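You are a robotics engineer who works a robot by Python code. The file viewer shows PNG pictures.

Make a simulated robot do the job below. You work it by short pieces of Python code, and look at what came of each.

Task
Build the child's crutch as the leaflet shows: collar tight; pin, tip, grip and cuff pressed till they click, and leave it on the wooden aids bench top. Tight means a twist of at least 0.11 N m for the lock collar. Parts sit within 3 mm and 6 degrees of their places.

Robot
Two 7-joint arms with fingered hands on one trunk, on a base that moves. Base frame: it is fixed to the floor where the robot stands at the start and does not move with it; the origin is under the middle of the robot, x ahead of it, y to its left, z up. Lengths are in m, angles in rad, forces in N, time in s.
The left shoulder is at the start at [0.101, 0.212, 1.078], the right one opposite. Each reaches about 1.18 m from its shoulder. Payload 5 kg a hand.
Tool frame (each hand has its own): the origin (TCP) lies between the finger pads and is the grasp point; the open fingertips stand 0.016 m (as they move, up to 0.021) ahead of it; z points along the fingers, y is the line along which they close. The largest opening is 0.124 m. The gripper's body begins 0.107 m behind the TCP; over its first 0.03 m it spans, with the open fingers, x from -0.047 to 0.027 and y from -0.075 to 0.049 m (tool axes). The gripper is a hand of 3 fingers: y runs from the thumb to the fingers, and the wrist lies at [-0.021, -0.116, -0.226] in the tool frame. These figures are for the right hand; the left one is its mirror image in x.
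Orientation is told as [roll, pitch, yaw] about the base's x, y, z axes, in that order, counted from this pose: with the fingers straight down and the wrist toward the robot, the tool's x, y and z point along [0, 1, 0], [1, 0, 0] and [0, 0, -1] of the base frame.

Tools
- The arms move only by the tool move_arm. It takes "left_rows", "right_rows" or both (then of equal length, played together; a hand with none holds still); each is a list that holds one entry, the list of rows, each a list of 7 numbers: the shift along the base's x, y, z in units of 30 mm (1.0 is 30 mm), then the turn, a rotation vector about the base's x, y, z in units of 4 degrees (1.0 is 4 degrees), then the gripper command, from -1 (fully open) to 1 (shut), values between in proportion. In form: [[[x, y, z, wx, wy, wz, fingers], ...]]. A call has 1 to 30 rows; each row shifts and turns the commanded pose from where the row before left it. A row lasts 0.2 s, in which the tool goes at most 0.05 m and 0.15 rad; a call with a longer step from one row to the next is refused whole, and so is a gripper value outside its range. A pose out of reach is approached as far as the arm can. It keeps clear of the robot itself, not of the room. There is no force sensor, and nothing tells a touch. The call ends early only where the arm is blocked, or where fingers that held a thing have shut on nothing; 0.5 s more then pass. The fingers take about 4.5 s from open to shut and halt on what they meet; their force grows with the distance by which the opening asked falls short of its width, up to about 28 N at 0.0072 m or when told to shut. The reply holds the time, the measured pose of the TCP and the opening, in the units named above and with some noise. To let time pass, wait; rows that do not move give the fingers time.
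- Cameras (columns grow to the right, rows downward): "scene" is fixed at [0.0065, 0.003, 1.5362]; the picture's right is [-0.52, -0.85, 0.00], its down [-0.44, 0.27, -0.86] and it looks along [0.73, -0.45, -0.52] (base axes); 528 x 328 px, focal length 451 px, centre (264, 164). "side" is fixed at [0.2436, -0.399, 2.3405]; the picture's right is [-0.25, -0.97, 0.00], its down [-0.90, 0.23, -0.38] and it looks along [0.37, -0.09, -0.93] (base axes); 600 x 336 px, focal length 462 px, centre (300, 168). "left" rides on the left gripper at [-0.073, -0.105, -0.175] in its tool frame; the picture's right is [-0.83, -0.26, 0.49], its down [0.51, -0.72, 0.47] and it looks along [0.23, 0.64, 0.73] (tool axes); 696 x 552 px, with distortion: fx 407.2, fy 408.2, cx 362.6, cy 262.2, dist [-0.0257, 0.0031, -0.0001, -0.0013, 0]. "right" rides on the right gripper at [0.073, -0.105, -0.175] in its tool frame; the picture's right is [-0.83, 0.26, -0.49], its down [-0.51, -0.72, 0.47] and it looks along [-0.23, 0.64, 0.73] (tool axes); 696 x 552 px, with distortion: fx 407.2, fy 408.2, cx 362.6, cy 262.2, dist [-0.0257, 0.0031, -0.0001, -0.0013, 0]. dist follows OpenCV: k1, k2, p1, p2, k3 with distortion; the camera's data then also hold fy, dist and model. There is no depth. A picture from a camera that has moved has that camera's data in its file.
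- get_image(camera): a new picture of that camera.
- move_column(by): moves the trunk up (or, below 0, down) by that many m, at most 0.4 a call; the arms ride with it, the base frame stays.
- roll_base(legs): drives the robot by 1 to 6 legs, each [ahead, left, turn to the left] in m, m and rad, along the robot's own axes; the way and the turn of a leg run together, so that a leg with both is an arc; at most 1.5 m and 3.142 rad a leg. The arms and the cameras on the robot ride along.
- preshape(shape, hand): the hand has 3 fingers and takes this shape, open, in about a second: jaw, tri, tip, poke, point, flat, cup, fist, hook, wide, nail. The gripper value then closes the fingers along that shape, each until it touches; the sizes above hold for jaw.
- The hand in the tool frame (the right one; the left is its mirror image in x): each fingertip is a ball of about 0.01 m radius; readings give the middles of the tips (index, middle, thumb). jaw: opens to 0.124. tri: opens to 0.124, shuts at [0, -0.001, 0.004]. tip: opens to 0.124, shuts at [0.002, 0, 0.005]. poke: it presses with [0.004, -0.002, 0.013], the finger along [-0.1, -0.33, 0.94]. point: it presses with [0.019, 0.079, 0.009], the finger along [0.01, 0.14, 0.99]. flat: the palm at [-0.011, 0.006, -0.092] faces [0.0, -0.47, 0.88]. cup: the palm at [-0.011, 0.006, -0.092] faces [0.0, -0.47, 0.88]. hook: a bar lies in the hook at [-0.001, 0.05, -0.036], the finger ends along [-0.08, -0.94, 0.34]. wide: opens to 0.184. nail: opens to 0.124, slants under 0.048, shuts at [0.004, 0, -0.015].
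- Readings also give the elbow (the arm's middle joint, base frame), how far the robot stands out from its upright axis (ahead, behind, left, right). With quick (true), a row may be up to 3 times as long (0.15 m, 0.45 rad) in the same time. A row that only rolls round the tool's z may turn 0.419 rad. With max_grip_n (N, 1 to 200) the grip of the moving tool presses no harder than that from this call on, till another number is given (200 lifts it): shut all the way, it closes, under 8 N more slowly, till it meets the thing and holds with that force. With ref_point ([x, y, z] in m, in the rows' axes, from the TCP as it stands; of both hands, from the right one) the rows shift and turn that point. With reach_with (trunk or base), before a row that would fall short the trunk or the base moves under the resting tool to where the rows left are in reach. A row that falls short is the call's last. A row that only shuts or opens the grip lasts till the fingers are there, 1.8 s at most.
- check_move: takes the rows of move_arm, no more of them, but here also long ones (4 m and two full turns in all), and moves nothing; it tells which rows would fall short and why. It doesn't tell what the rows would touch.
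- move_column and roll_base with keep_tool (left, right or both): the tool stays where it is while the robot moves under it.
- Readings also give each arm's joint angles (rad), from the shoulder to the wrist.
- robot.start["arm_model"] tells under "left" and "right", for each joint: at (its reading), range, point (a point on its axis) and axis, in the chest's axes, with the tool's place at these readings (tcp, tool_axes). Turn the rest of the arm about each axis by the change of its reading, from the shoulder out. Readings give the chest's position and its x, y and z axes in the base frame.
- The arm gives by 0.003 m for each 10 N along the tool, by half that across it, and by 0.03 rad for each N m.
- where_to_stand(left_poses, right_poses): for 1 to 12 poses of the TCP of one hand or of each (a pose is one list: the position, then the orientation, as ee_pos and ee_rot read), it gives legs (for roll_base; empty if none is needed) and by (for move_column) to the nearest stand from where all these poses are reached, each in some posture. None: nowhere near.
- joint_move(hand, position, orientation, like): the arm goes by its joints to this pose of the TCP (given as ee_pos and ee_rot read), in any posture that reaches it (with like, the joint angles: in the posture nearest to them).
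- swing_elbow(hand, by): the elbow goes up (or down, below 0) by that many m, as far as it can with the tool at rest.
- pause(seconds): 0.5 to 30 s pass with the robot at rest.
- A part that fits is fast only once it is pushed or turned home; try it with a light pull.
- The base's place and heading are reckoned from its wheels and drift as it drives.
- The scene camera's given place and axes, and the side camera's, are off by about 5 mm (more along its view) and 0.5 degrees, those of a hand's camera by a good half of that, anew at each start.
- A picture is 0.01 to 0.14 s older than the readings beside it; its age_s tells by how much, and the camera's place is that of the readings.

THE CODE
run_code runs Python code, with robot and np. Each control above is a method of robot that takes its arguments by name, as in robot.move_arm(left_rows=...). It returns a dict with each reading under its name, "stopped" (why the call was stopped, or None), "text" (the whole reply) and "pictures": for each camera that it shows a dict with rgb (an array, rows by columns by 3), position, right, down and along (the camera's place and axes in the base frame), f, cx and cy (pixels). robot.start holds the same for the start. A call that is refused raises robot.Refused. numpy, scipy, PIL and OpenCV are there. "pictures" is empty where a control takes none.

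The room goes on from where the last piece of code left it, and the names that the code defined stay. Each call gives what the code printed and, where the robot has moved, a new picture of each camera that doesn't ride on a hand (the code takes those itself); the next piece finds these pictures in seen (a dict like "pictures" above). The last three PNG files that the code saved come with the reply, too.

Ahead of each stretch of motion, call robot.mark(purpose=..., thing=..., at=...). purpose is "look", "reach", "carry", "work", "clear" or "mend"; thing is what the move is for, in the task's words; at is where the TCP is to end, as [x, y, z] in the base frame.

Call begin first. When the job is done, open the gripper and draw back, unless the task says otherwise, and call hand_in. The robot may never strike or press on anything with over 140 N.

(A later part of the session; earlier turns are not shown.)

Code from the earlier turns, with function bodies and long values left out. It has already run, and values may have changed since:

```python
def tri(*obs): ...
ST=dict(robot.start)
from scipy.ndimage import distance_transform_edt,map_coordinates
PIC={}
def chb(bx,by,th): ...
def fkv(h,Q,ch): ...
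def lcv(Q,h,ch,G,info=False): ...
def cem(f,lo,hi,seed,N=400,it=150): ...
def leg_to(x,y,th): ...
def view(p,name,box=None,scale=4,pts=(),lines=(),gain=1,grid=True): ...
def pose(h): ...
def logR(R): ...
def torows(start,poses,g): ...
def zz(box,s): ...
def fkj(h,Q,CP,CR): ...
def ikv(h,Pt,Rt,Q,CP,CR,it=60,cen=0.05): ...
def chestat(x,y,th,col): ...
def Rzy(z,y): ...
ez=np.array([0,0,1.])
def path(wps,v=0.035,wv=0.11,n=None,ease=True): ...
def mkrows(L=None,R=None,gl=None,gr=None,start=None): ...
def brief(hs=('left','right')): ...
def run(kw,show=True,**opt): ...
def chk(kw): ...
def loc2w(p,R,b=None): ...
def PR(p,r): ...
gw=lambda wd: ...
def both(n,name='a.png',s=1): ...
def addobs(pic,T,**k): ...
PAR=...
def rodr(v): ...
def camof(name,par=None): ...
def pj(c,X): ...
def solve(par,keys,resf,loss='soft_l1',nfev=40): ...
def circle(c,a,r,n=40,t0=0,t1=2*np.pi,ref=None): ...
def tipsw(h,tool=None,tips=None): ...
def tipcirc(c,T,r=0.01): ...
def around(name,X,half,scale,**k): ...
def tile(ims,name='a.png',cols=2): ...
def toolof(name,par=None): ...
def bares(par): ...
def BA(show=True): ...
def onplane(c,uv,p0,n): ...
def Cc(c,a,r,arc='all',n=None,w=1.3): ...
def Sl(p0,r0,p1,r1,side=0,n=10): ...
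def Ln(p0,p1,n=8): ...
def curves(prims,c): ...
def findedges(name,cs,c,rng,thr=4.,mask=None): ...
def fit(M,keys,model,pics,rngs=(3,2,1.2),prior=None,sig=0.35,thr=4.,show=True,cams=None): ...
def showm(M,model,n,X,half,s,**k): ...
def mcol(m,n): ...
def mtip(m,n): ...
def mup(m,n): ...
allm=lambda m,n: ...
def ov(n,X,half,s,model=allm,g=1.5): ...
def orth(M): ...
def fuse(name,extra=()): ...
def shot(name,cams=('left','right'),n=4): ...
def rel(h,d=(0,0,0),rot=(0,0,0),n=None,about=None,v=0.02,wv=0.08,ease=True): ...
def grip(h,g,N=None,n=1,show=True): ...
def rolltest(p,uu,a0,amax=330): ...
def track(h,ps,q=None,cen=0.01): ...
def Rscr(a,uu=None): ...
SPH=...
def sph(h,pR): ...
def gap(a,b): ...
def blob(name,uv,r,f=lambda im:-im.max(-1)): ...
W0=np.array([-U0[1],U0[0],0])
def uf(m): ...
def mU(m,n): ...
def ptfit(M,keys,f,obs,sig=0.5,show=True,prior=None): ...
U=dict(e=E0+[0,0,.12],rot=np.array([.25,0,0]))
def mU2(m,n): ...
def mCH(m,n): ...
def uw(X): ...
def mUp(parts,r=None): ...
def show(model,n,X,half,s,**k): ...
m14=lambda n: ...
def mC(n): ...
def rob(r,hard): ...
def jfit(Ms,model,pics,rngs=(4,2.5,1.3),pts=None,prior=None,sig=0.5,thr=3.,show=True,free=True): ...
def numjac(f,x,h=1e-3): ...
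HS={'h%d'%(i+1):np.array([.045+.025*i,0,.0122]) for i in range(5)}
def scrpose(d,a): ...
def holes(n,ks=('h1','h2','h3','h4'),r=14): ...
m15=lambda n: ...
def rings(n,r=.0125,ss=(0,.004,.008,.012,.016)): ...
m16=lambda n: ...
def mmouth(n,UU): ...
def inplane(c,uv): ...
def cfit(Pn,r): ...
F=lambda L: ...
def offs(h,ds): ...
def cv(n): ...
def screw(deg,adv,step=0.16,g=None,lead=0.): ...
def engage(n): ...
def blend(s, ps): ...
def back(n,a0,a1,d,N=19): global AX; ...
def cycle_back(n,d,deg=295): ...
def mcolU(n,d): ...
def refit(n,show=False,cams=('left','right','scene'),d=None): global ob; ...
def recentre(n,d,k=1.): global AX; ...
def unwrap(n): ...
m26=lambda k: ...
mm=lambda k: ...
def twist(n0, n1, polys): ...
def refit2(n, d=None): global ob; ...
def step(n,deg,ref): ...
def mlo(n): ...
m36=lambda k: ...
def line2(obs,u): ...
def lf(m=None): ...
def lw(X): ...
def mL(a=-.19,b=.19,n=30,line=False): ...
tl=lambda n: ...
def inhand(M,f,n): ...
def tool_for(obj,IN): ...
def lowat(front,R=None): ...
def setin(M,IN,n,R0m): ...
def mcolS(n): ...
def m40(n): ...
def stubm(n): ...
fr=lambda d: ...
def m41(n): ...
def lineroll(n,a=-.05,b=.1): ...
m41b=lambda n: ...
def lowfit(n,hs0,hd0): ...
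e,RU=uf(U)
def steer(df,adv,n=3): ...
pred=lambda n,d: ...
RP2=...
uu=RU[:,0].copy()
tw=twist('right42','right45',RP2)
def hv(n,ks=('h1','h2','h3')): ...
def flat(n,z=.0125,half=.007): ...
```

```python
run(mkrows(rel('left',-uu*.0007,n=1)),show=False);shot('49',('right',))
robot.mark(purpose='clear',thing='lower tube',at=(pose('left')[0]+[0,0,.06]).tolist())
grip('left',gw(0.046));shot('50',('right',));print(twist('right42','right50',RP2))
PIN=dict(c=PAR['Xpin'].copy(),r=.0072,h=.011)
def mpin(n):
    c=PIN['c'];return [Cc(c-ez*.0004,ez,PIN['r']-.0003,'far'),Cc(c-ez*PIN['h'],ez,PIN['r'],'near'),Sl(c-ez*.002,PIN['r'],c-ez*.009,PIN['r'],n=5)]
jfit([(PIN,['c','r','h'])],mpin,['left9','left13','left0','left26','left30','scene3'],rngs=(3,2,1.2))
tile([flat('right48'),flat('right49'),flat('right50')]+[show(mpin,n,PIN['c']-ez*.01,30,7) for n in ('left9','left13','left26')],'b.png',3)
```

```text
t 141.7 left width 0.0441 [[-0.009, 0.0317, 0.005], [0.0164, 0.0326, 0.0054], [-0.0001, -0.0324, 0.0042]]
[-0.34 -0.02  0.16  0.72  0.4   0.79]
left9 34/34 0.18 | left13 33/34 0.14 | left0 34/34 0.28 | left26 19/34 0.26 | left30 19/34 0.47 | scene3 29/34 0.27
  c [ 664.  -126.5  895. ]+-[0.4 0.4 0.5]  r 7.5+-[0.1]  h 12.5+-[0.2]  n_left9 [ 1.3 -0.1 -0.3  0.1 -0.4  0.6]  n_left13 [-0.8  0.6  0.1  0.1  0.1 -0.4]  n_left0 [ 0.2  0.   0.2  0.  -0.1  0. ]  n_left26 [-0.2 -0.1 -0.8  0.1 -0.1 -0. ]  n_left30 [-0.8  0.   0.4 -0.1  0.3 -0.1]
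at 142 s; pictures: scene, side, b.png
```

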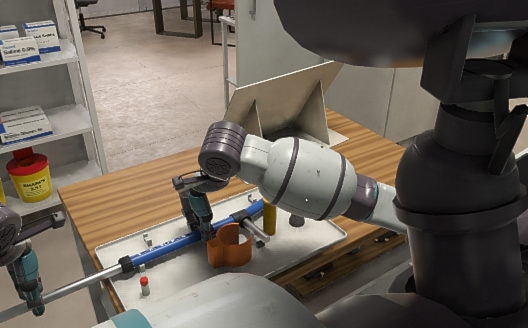

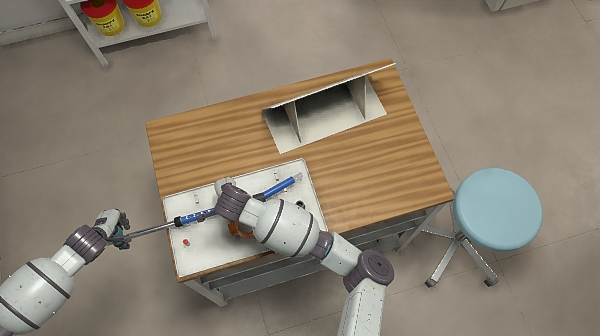

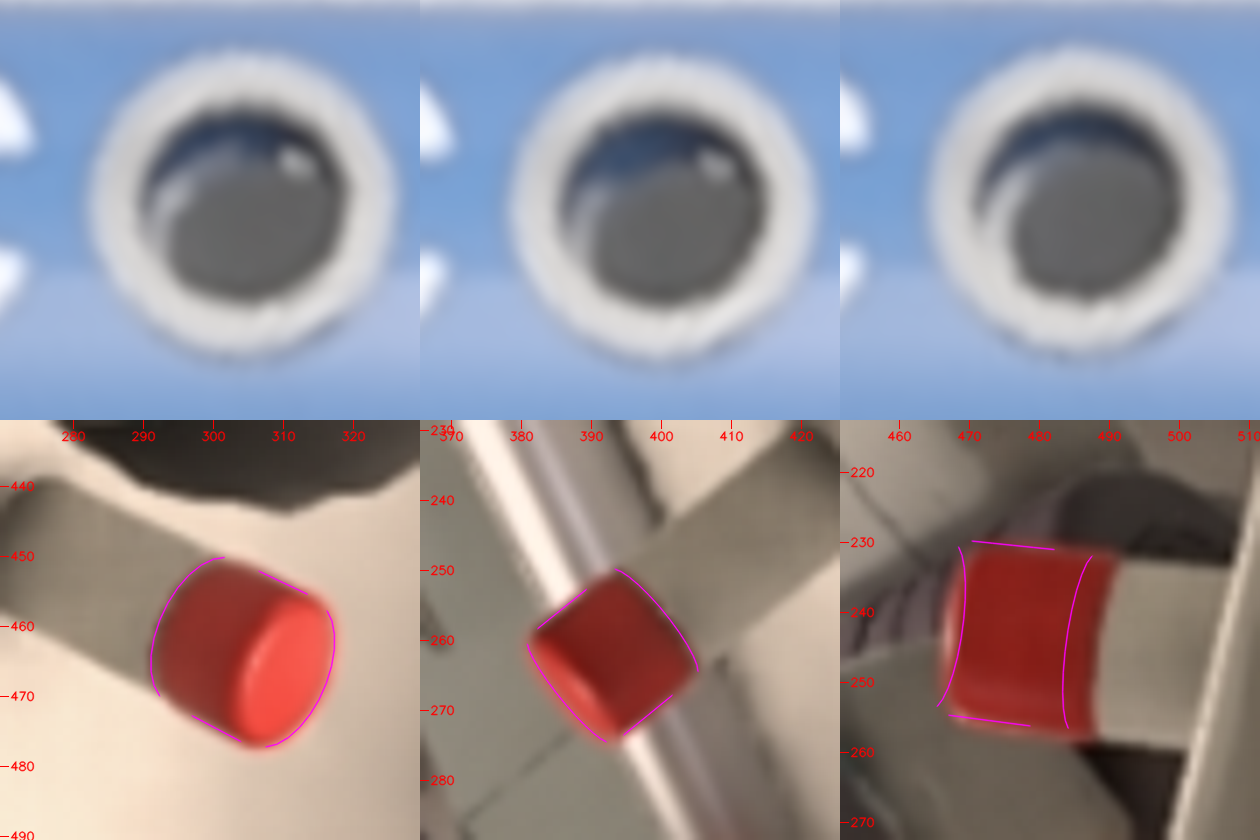

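```python
PIN['h']=.0135
grip('right',gw(0.031));shot('51',('right','scene'))
ob=holes('right51',('h5',),12)
Rp=Rzy(-ez,W0);PO=np.array([-.0037,.002,-.0005]);pp=PIN['c']-Rp@PO
pl0,Rl0=pose('left');pr0,Rr0=pose('right')
pL=path([(pl0,Rl0),(pl0-Rl0[:,2]*.035,Rl0),(np.array([.735,-.02,.985]),Rscr(45))],wv=.13)
pR=path([(pr0,Rr0),(pr0-Rr0[:,2]*.05,Rr0),(pp+[.02,-.045,.055],Rp),(pp+[0,0,.04],Rp)],n=len(pL))
print(len(pL),min(gap(a_,b_) for a_,b_ in zip(pL,pR)),min((sph('left',a_)[:,2]-SPH[:,3]).min() for a_ in pL[3:]))
kw=mkrows(pL,pR,gl=gw(.05),gr=[gw(.031)]*5+[gw(.018)]);assert chk(kw)
robot.mark(purpose='reach',thing='pin',at=pp.tolist())
run(kw);shot('52',('left','right','scene','side'));both('52');tile([flat('right50'),flat('right51')],'b.png')
```

```text
t 143.0 right width 0.0328 [[0.0081, 0.0263, 0.0049], [-0.0158, 0.0257, 0.0053], [-0.0001, -0.027, 0.0031]]
16 0.046616166943730615 0.9138162338159264
every row is in reach
t 146.8 stopped: None
left [0.736, -0.0185, 0.9825] [-1.561, 0.782, 0.056] w 0.0485 q [1.365, 1.199, -1.29, 1.824, 2.283, -0.428, 1.101] elb [0.2621, 0.4249, 1.1638]
right [0.6599, -0.1216, 0.9346] [-0.001, -0.002, 0.045] w 0.0206 q [1.236, 0.284, -1.04, 2.021, 0.319, -1.824, 1.091] elb [0.4427, -0.5346, 0.9689]
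left joints allow a turn about the tool's z of : [3.665, -2.443]
right joints allow a turn about the tool's z of : [0.349, -4.363]
at 147 s; pictures: scene, side, a.png, b.png
```

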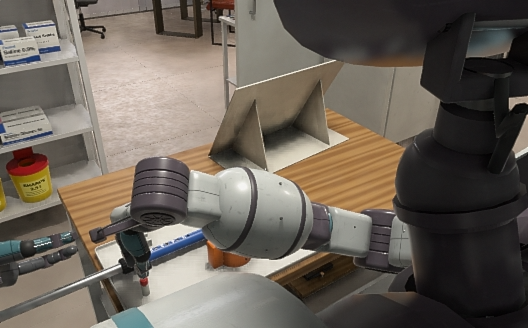

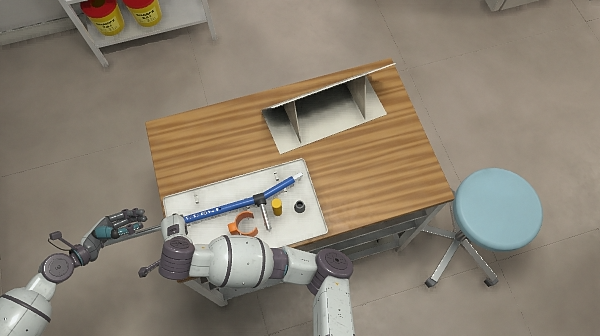

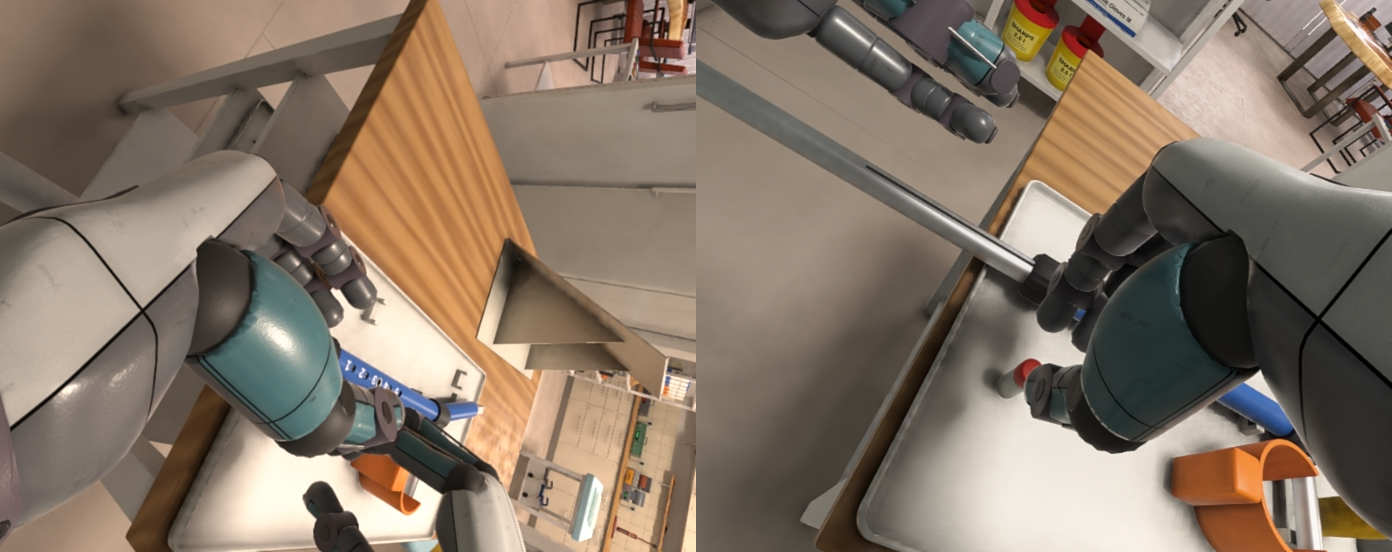

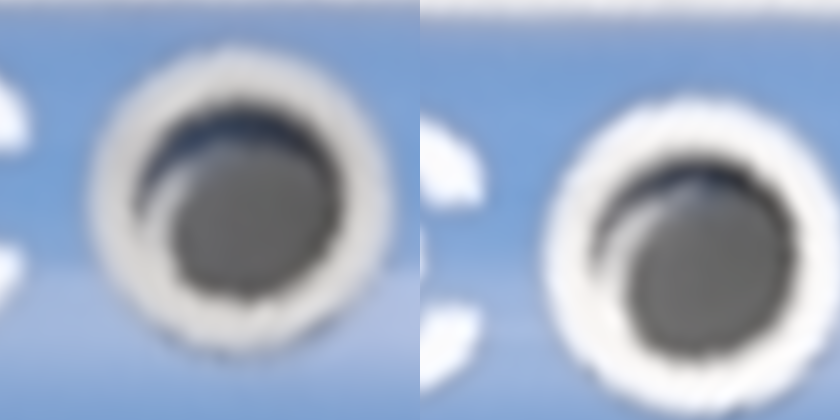

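```python
PIC['right52']['occ']=[[(329,385),(333,372),(345,362),(385,360),(385,425),(329,425)]]
jfit([(PIN,['c'])],mpin,['right52','left9','left13','left0','scene3'],rngs=(3,2,1.2))
t,R=toolof('right52');print('pin top in tool',R.T@(PIN['c']-t))
U.update(rot=np.array([0,-.02,0.]));PIC['left52']['occ']=[[(300,330),(345,375),(372,383),(405,395),(430,425),(520,470),(520,552),(300,552)]]
h3=[('right51',HS['h3']+[0,0,.0005],blob('right51',pj(camof('right51'),uw(HS['h3']))[0],9)),('right51',HS['h5'],ob[0][2])]
def m52(n):
    if n=='right52': return [Sl(uw([-.19,0,0]),.0095,uw([-.015,0,0]),.0095,n=20)]
    return mUp({'left':'mbd','right':'acd','scene':'abcd','side':'ambcd'}[PIC[n]['cam']])
jfit([(U,['e','rot'])],m52,['right51','right52','left52','scene51','side52'],pts=lambda:[(k,uw(X),uv,.4) for k,X,uv in h3],prior=lambda:[U['rot'][0]/.003,(U['rot'][1]+.01)/.02]);print(uw(HS['h3']))
tile([show(mpin,'right52',PIN['c'],40,7,gain=1.4),show(m52,'left52',(385,385),40,7,pts=[uw(HS['h3']),uw(HS['h3'])+ez*.03])],'b.png')
```

```text
right52 20/34 0.31 | left9 34/34 0.30 | left13 30/34 0.38 | left0 33/34 0.31 | scene3 34/34 0.31
  c [ 663.4 -126.5  894.9]+-[0.4 0.4 0.6]  n_right52 [ 0.2 -0.9  0.5 -0.2  0.   0.1]  n_left9 [ 0.8  0.4 -0.3  0.2 -0.3  0.2]  n_left13 [-0.9  1.1 -0.4  0.1  0.1 -0.5]  n_left0 [-0.3  0.   0.1 -0.   0.3 -0. ]
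pin top in tool [-0.004   0.0026  0.0408]
right51 63/84 0.23 | right52 39/40 0.13 | left52 40/56 0.22 | scene51 74/96 0.44 | side52 114/116 0.12 | pts [0.6 0.5]
  e [ 736.2 -108.1  877.1]+-[0.5 0.6 0.7]  rot [  2.4 -12.2   4.8]+-[1.9 7.8 1.4]  n_right51 [-0.8  0.5 -0.9 -1.5 -0.2  0.4]  n_right52 [ 0.3  0.   0.4  0.8 -0.1 -0.9]  n_left52 [ 0.2  0.   0.   0.1 -0.   0.2]
[ 0.7413 -0.203   0.8891]
at 147 s; pictures: b.png
```

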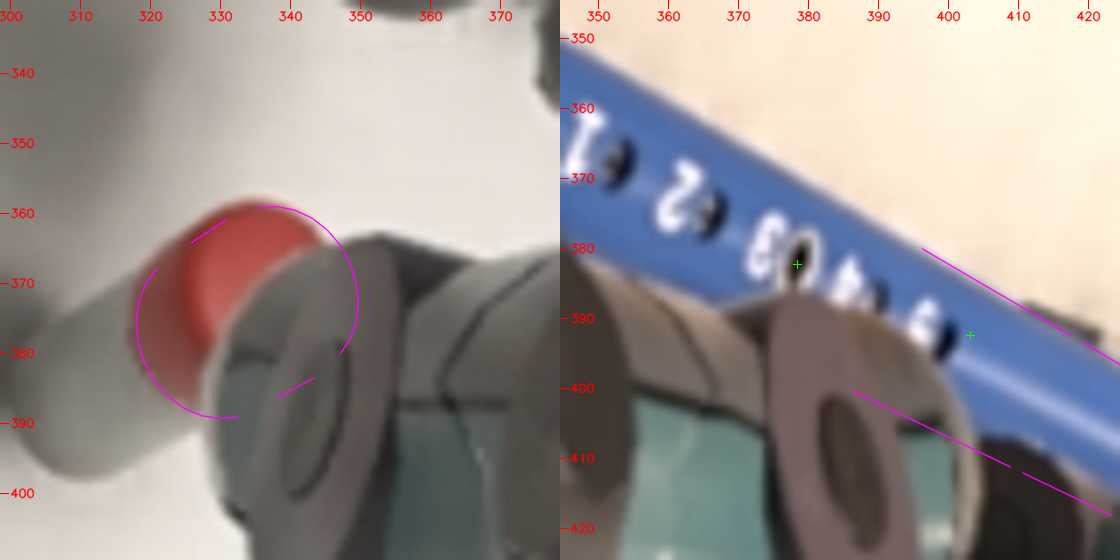

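```python
run(mkrows([pose('left')]*4,rel('right',[0,0,-.0418],n=4),gl=gw(.068)),show=False)
grip('right',1,14,n=2);shot('53',('right','scene'))
robot.mark(purpose='carry',thing='pin',at=(uw(HS['h3'])+ez*.045-Rp@PO).tolist())
run(mkrows(R=rel('right',[0,0,.048],n=6)));shot('54',('left','right','scene'));print(ST['right_fingertips'])
tile([around('right53',(350,355),50,6,gain=1.5),around('right54',(350,355),50,6,gain=1.5),around('left54',(325,470),50,6,gain=1.3),around('scene54',(142,275),25,12,gain=1.3)],'b.png')
```

```text
t 149.7 right width 0.0084 [[0.0091, 0.0096, 0.0039], [-0.0167, 0.0113, 0.0045], [0.0012, -0.0136, 0.0025]]
t 151.2 stopped: None
right [0.6601, -0.1208, 0.9419] [0.001, -0.001, 0.047] w 0.0079 q [1.25, 0.284, -1.038, 2.025, 0.332, -1.833, 1.094] elb [0.4463, -0.5329, 0.9754]
right joints allow a turn about the tool's z of : [0.349, -4.363]
[[0.0091, 0.0096, 0.0039], [-0.0151, 0.0114, 0.0056], [0.0012, -0.0136, 0.0025]]
at 151 s; pictures: scene, side, b.png
```

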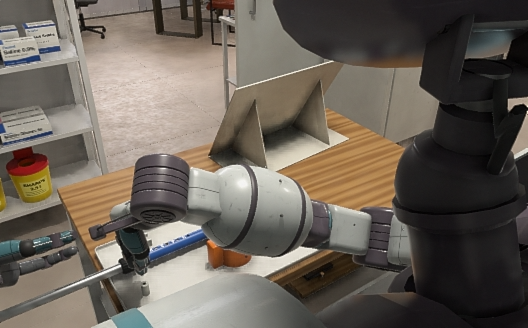

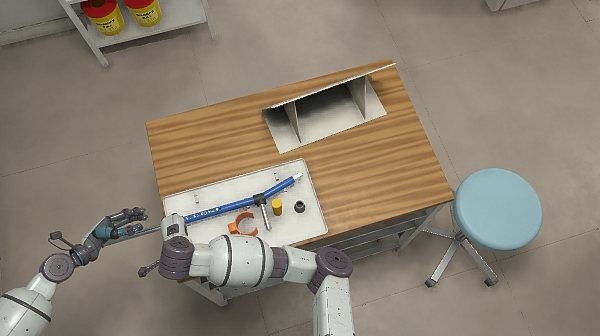

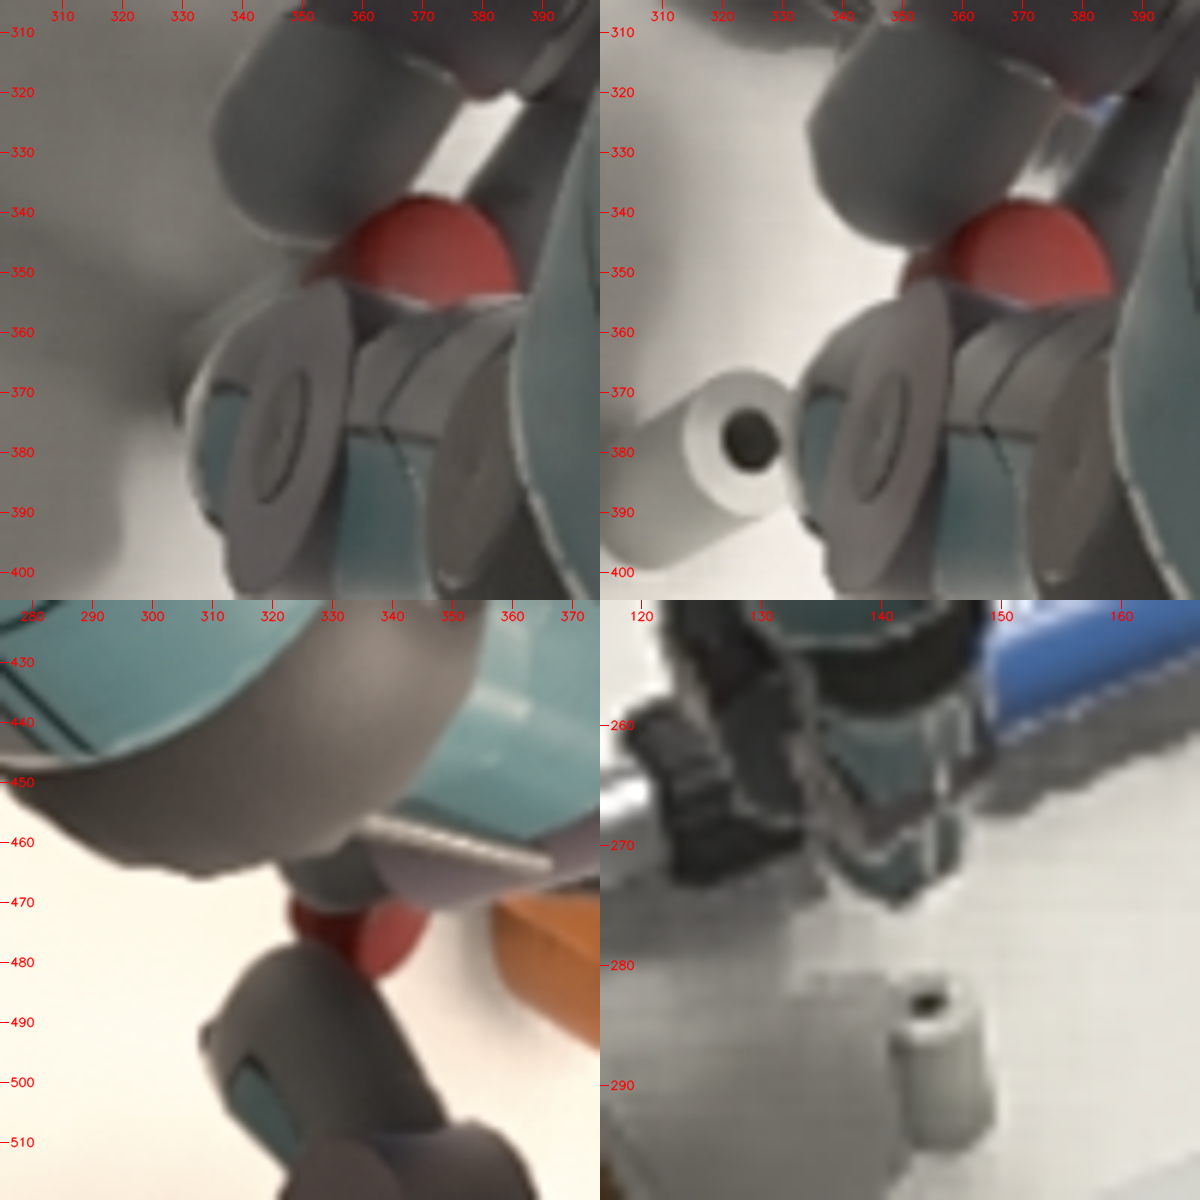

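```python
H3=uw(HS['h3']);s=toolof('right54');PO=np.array([-.0037,.002,-.001])
tg=(np.r_[H3[:2],.9425]-s[1]@PO,s[1])
run(mkrows(R=path([s,((s[0]+tg[0])/2+[0,0,.004],s[1]),tg],v=.025),start={'right':s}));shot('55',('left','right','scene'),8)
tile([around('left55',(400,392),(50,38),8,gain=1.3,pts=[H3]),around('scene55',(166,238),(25,19),16,gain=1.3,pts=[H3]),around('right55',(310,350),(100,76),4,gain=1.5,pts=[H3])],'b.png')
```

```text
t 152.8 stopped: None
right [0.7404, -0.2022, 0.939] [0.001, 0.001, 0.047] w 0.0068 q [1.267, 0.405, -0.946, 1.923, 0.424, -1.676, 0.965] elb [0.4396, -0.592, 0.9967]
right joints allow a turn about the tool's z of : [0.524, -4.014]
at 153 s; pictures: scene, side, b.png
```

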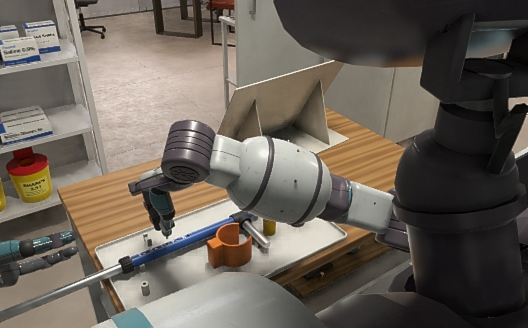

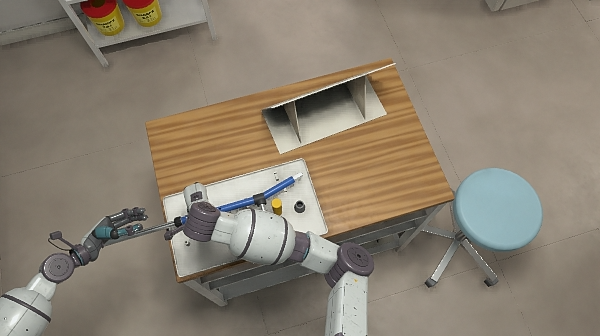

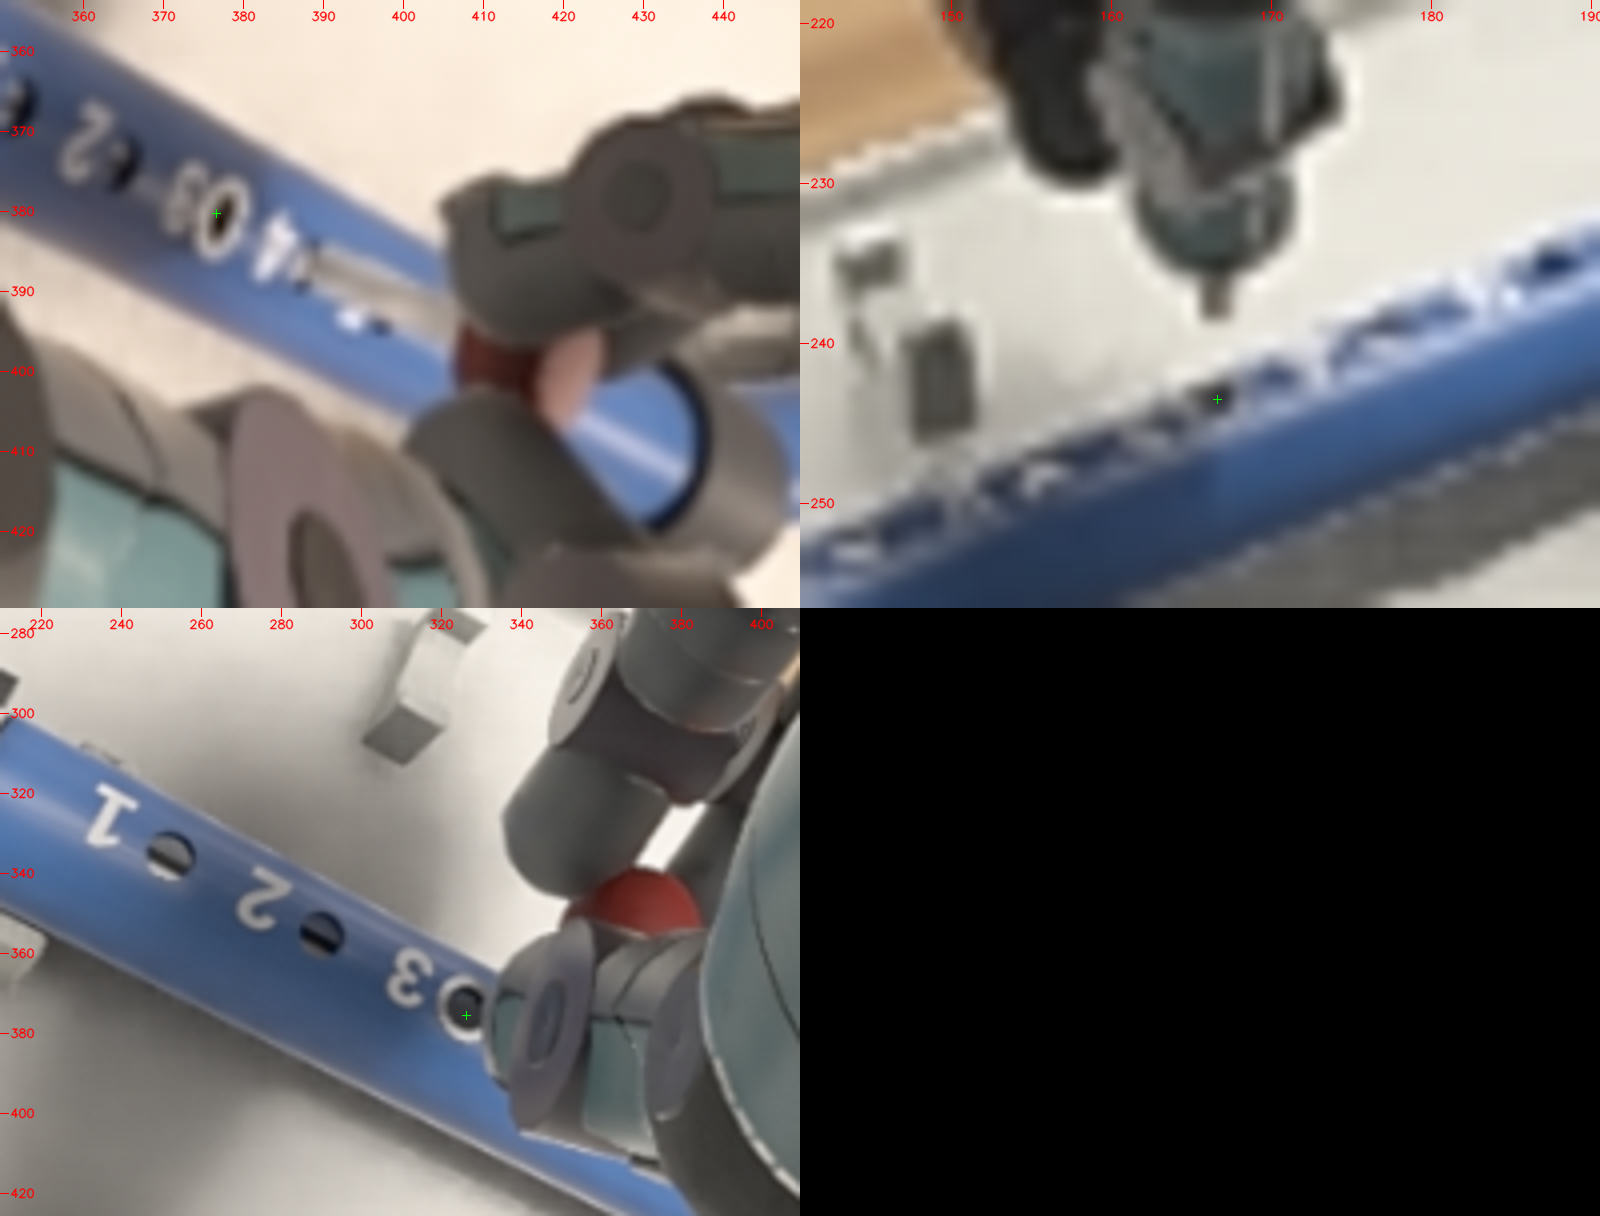

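```python
cl,cs_,cr=camof('left55'),camof('scene55'),camof('right55')
hl=blob('left55',(377.2,380.5),3.2);hr=blob('right55',(326.3,373.5),6);print(hl,hr)
Hx,er=tri((cl,hl),(cs_,(166.4,243.4)));Tx,er2=tri((cl,(388.3,386.5)),(cs_,(166.5,238.0)));print(Hx,er,Tx-Hx,er2)
Hy,er=tri((cl,hl),(cr,hr));Top,er2=tri((cl,(420.8,400.2)),(cr,(371.3,352.5)));print(Hy,er,Top-Hy,er2)
tile([around('left55',(398,390),(30,20),14,gain=1.,lines=[[Tx,Hx+(Top-Hy)],[Hx,Hx+ez*.05]]),around('scene55',(166,240),(12,10),28,gain=1.,lines=[[Hx,Hx+ez*.02]])],'b.png')
```

```text
[377.2573 380.7177] [326.164  373.3611]
[ 0.7409 -0.2026  0.8901] [0.2, 0.2] [-0.0006 -0.0015  0.014 ] [0.3, 0.3]
[ 0.7412 -0.2018  0.891 ] [0.3, 0.3] [-0.0012 -0.0026  0.0502] [0.1, 0.1]
at 153 s; pictures: b.png
```

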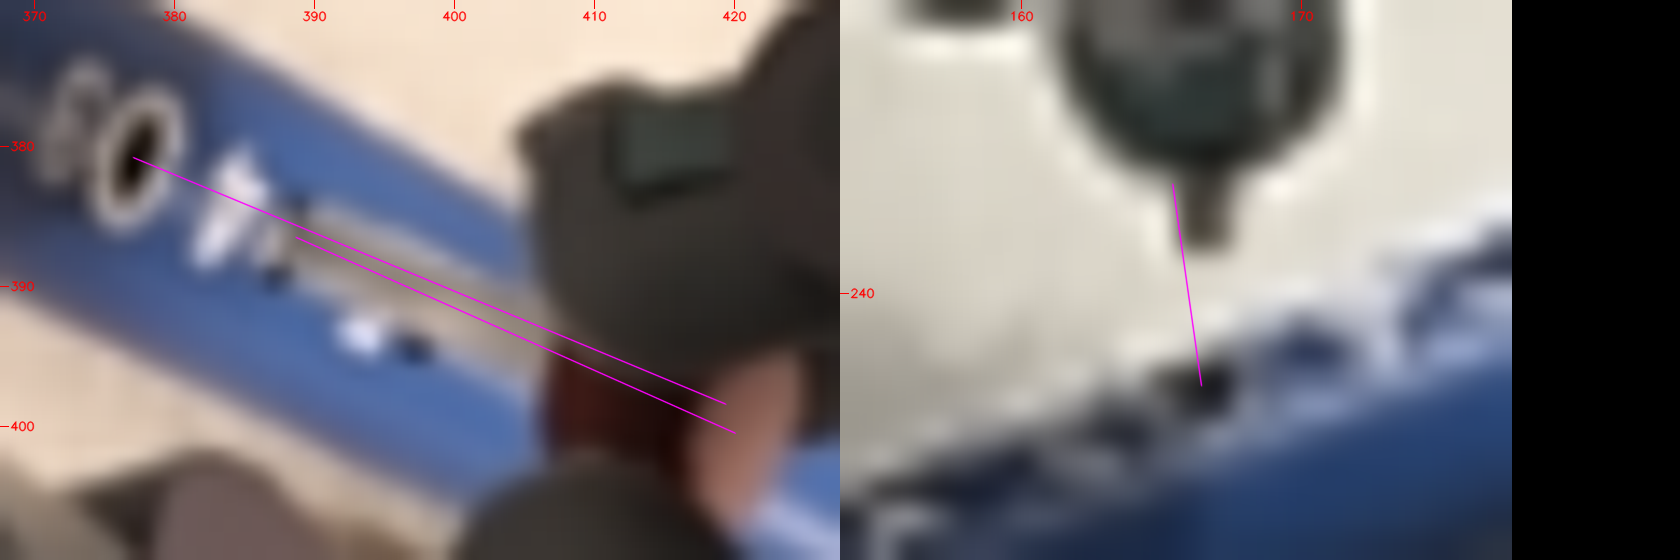

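```python
run(mkrows(R=rel('right',[.0005,.0012,-.011],n=3)));shot('56',('left','right','scene'),8)
def pv(n): 
    c=camof('left'+n);c55=camof('left55');c55['rgb']=c['rgb']
    tile([view(c55,None,(365,368,421,408),14,lines=[[Hx,Hx+ez*.05]]),around('scene'+n,(166,240),(12,10),28,lines=[[Hx,Hx+ez*.02]])],'b.png')
pv('56')
```

```text
t 153.9 stopped: None
right [0.7405, -0.1987, 0.93] [0.001, -0.001, 0.047] w 0.0068 q [1.255, 0.405, -0.953, 1.916, 0.408, -1.66, 0.967] elb [0.4375, -0.5923, 0.9907]
right joints allow a turn about the tool's z of : [0.524, -4.014]
at 154 s; pictures: scene, side, b.png
```

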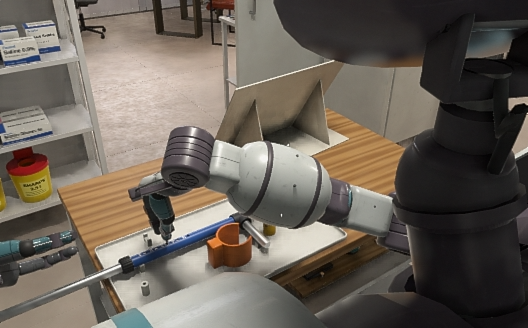

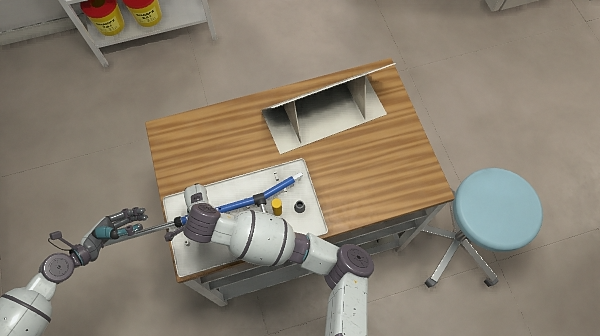

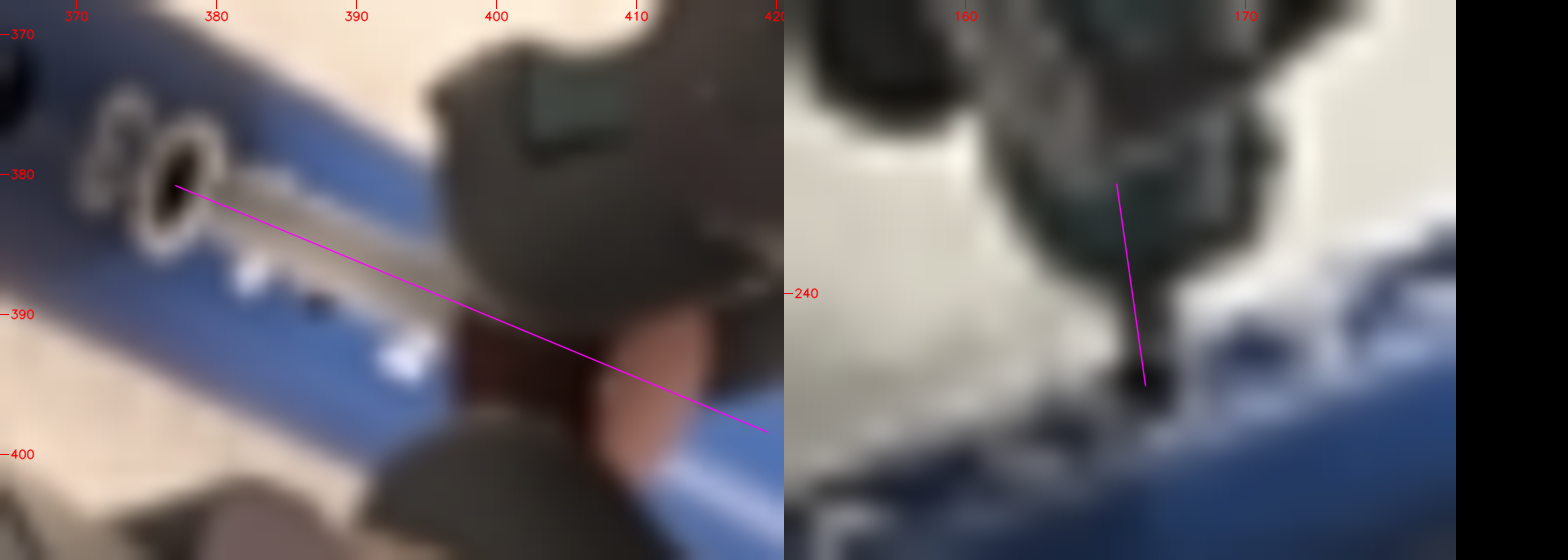

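```python
def pinh(n):
    # height of the head's top edge and underside edge over the hole, from the left picture
    c=camof('left55');zs=np.arange(-.005,.062,.0001);im=PIC['left'+n]['rgb'];uv=pj(c,Hx+zs[:,None]*ez-W0*.001);v=np.stack([map_coordinates(im[...,k],[uv[:,1],uv[:,0]],order=1) for k in range(3)],1)
    red=(v[:,0]+3)/(v[:,1]+3)>1.42;i=np.where(red)[0];return (zs[i[[0,-1]]]*1000).round(1)
robot.mark(purpose='work',thing='pin',at=(pose('right')[0]-ez*.027).tolist())
run(mkrows(R=rel('right',[.0002,.0002,-.011],n=4)));shot('57',('left','right','scene'),6);print(pinh('55'),pinh('56'),pinh('57'),ST['right_fingertips']);pv('57')
```

```text
t 155.1 stopped: None
right [0.7393, -0.1993, 0.9183] [0.001, -0.001, 0.047] w 0.0076 q [1.241, 0.405, -0.958, 1.909, 0.396, -1.644, 0.969] elb [0.4307, -0.5908, 0.9871]
right joints allow a turn about the tool's z of : [0.524, -4.014]
[37.5 52.3] [26.8 41.6] [18.2 30.8] [[0.0077, 0.0104, 0.0047], [-0.015, 0.0109, 0.0033], [0.0009, -0.0146, 0.0029]]
at 155 s; pictures: scene, side, b.png
```

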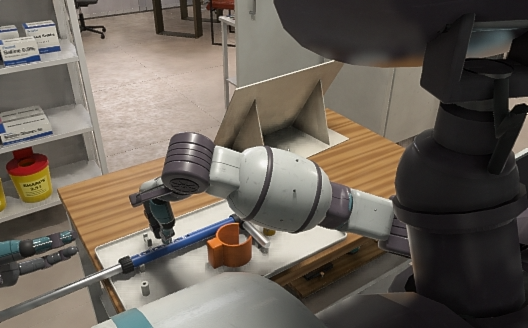

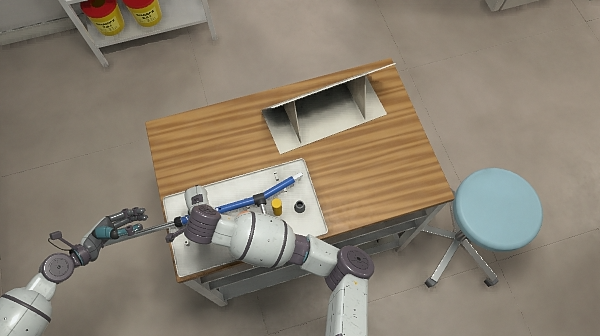

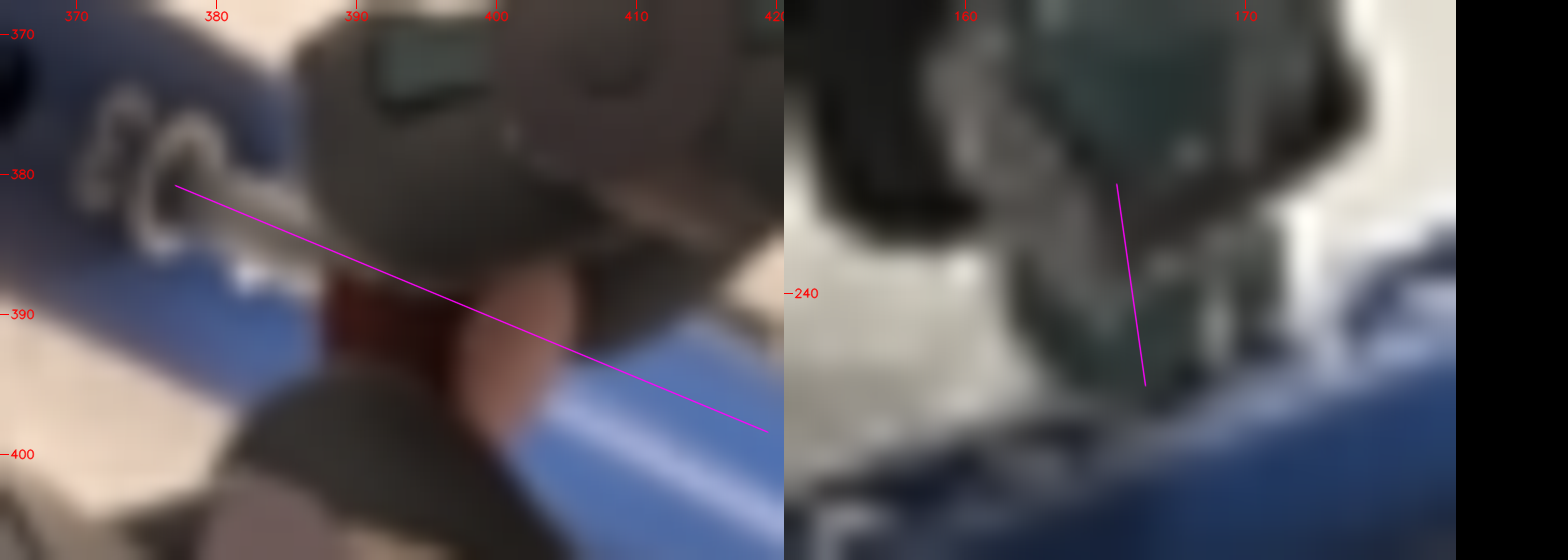

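```python
run(mkrows(R=rel('right',[.0003,.0004,-.015],n=5)));shot('58',('left','right','scene'),6);print(pinh('58'),ST['right_fingertips']);pv('58')
```

```text
t 156.5 stopped: None
right [0.7402, -0.1997, 0.9067] [0.0, -0.005, 0.046] w 0.0076 q [1.227, 0.405, -0.963, 1.899, 0.38, -1.623, 0.967] elb [0.4299, -0.5927, 0.9813]
right joints allow a turn about the tool's z of : [1.745, -4.014]
[ 4.1 21.4] [[0.0092, 0.0092, 0.0039], [-0.015, 0.0109, 0.0033], [0.0011, -0.0145, 0.0031]]
at 156 s; pictures: scene, side, b.png
```

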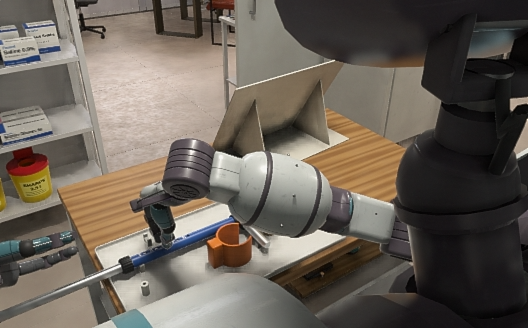

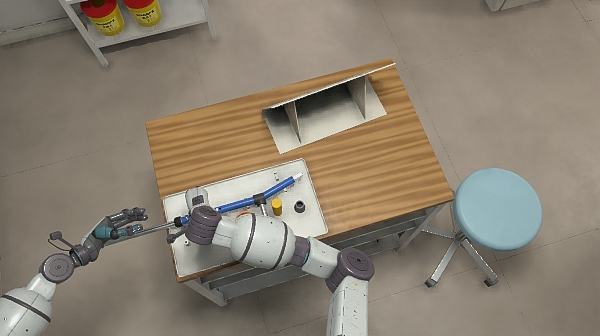

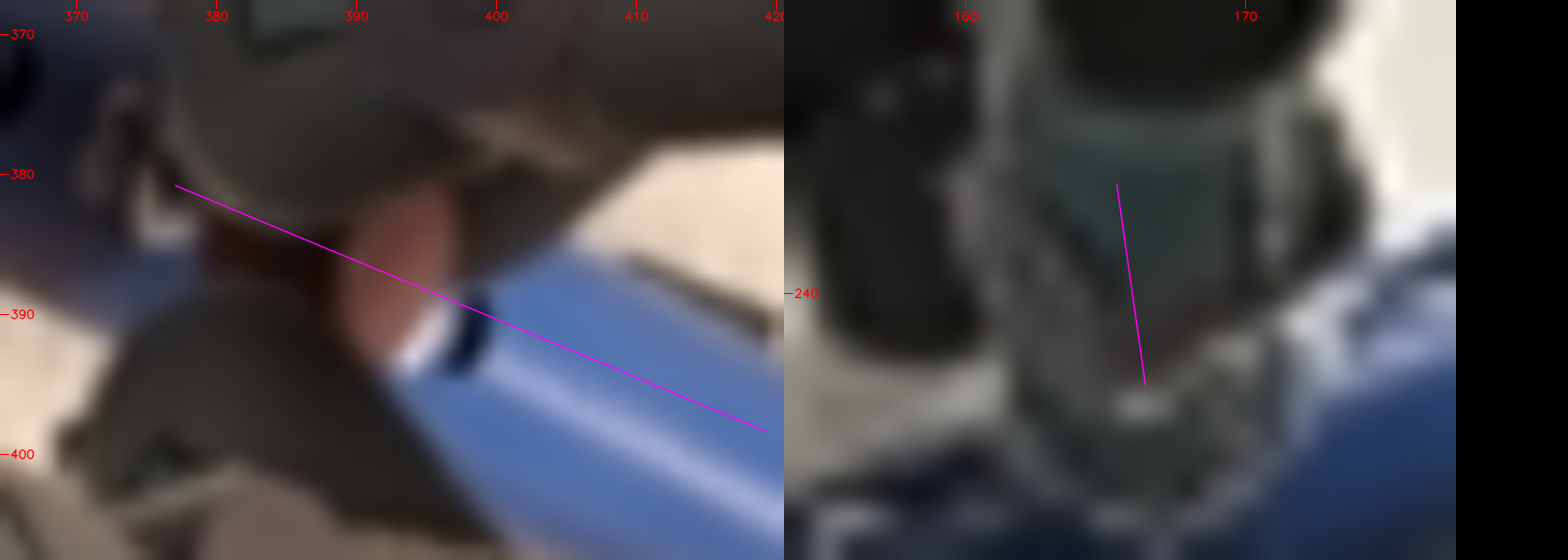

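```python
run(mkrows(R=rel('right',[0,0,-.005],n=4)),max_grip_n=20);shot('59',('left','right','scene'),6);print(pinh('59'),ST['right_fingertips']);pv('59')
tile([around('right%d'%n,(360,345),35,7,gain=1.8) for n in (57,58,59)],'a.png',3)
```

```text
t 157.4 stopped: None
right [0.7402, -0.1972, 0.9025] [0.0, -0.005, 0.046] w 0.0077 q [1.223, 0.405, -0.967, 1.895, 0.375, -1.616, 0.967] elb [0.4251, -0.5916, 0.9783]
right joints allow a turn about the tool's z of : [1.745, -4.014]
[ 4.9 17.7] [[0.008, 0.0082, 0.0036], [-0.0173, 0.0102, 0.0042], [0.0008, -0.0136, 0.0017]]
at 157 s; pictures: scene, side, b.png, a.png
```

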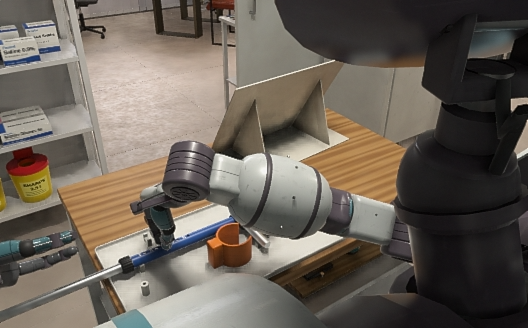

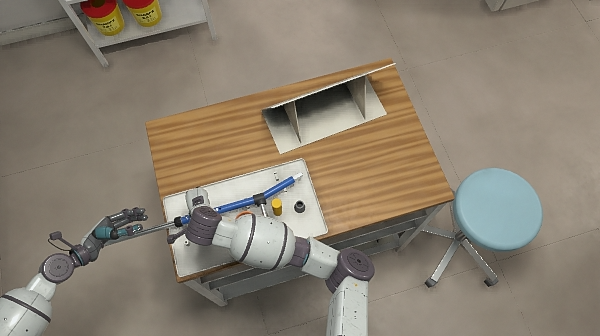

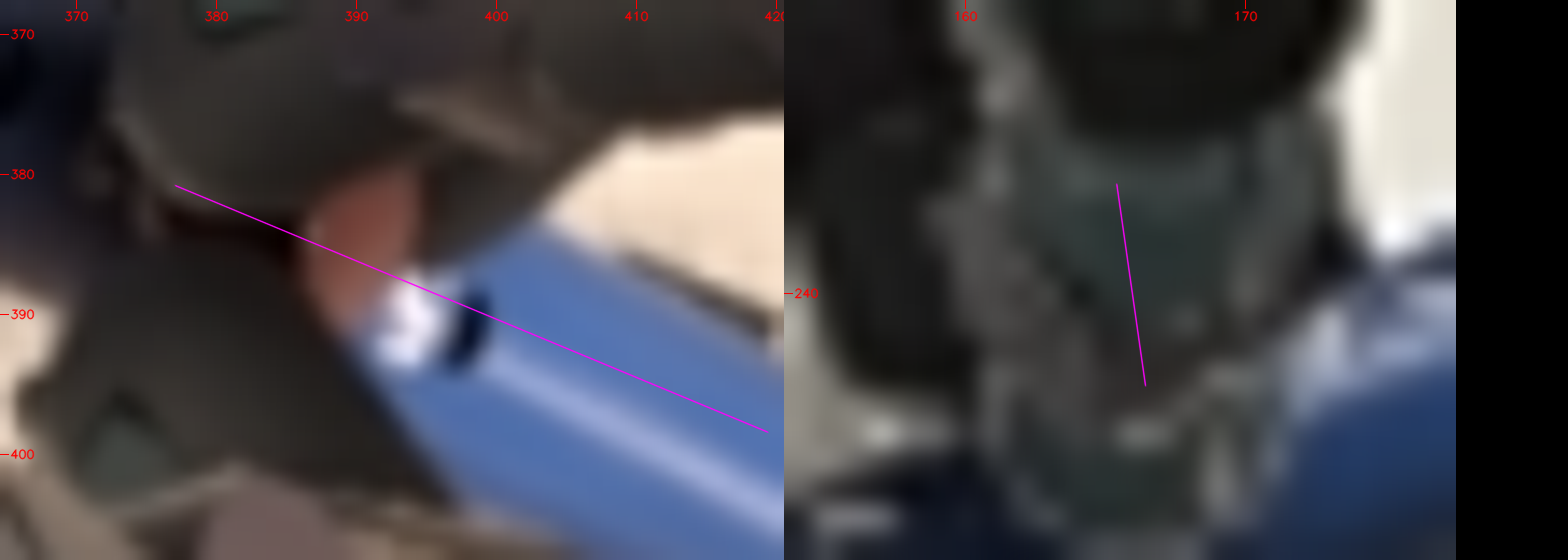

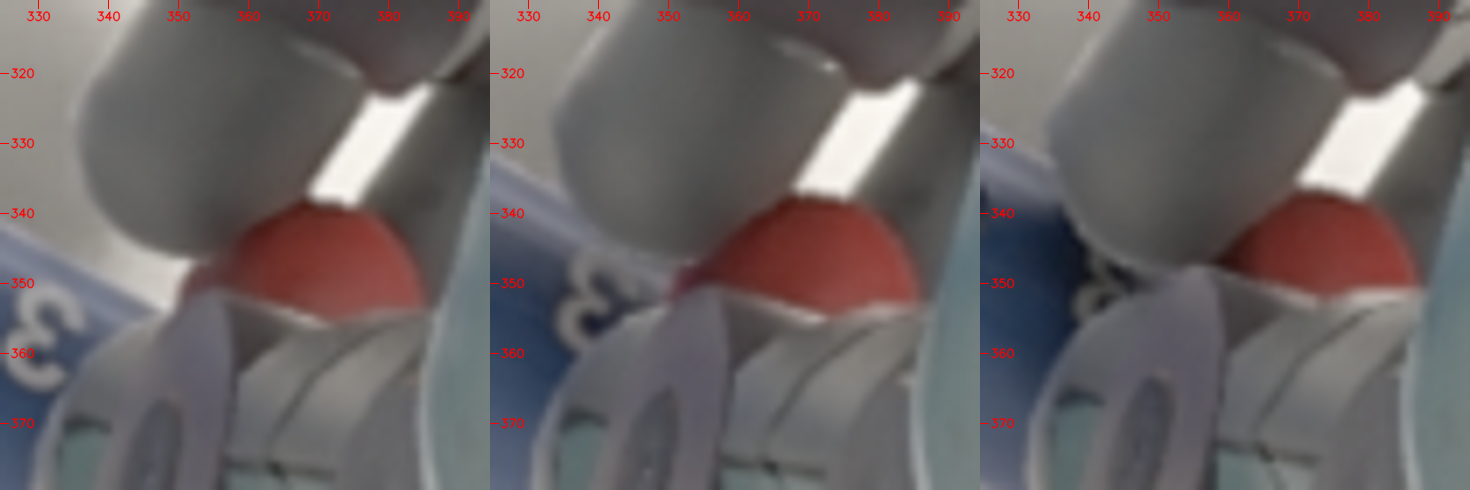

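```python
run(mkrows(R=rel('right',[0,0,-.004],n=3)));shot('60',('left','right','scene'),6);print(pinh('60'),ST['right_fingertips']);pv('60')
```

```text
t 158.1 stopped: None
right [0.7402, -0.1971, 0.9021] [-0.002, -0.011, 0.046] w 0.0081 q [1.222, 0.405, -0.967, 1.895, 0.372, -1.616, 0.967] elb [0.4251, -0.5916, 0.9783]
right joints allow a turn about the tool's z of : [0.698, -4.014]
[ 5.7 16.7] [[0.0088, 0.0083, 0.0029], [-0.0173, 0.0102, 0.0042], [0.0008, -0.0136, 0.0017]]
at 158 s; pictures: scene, side, b.png
```

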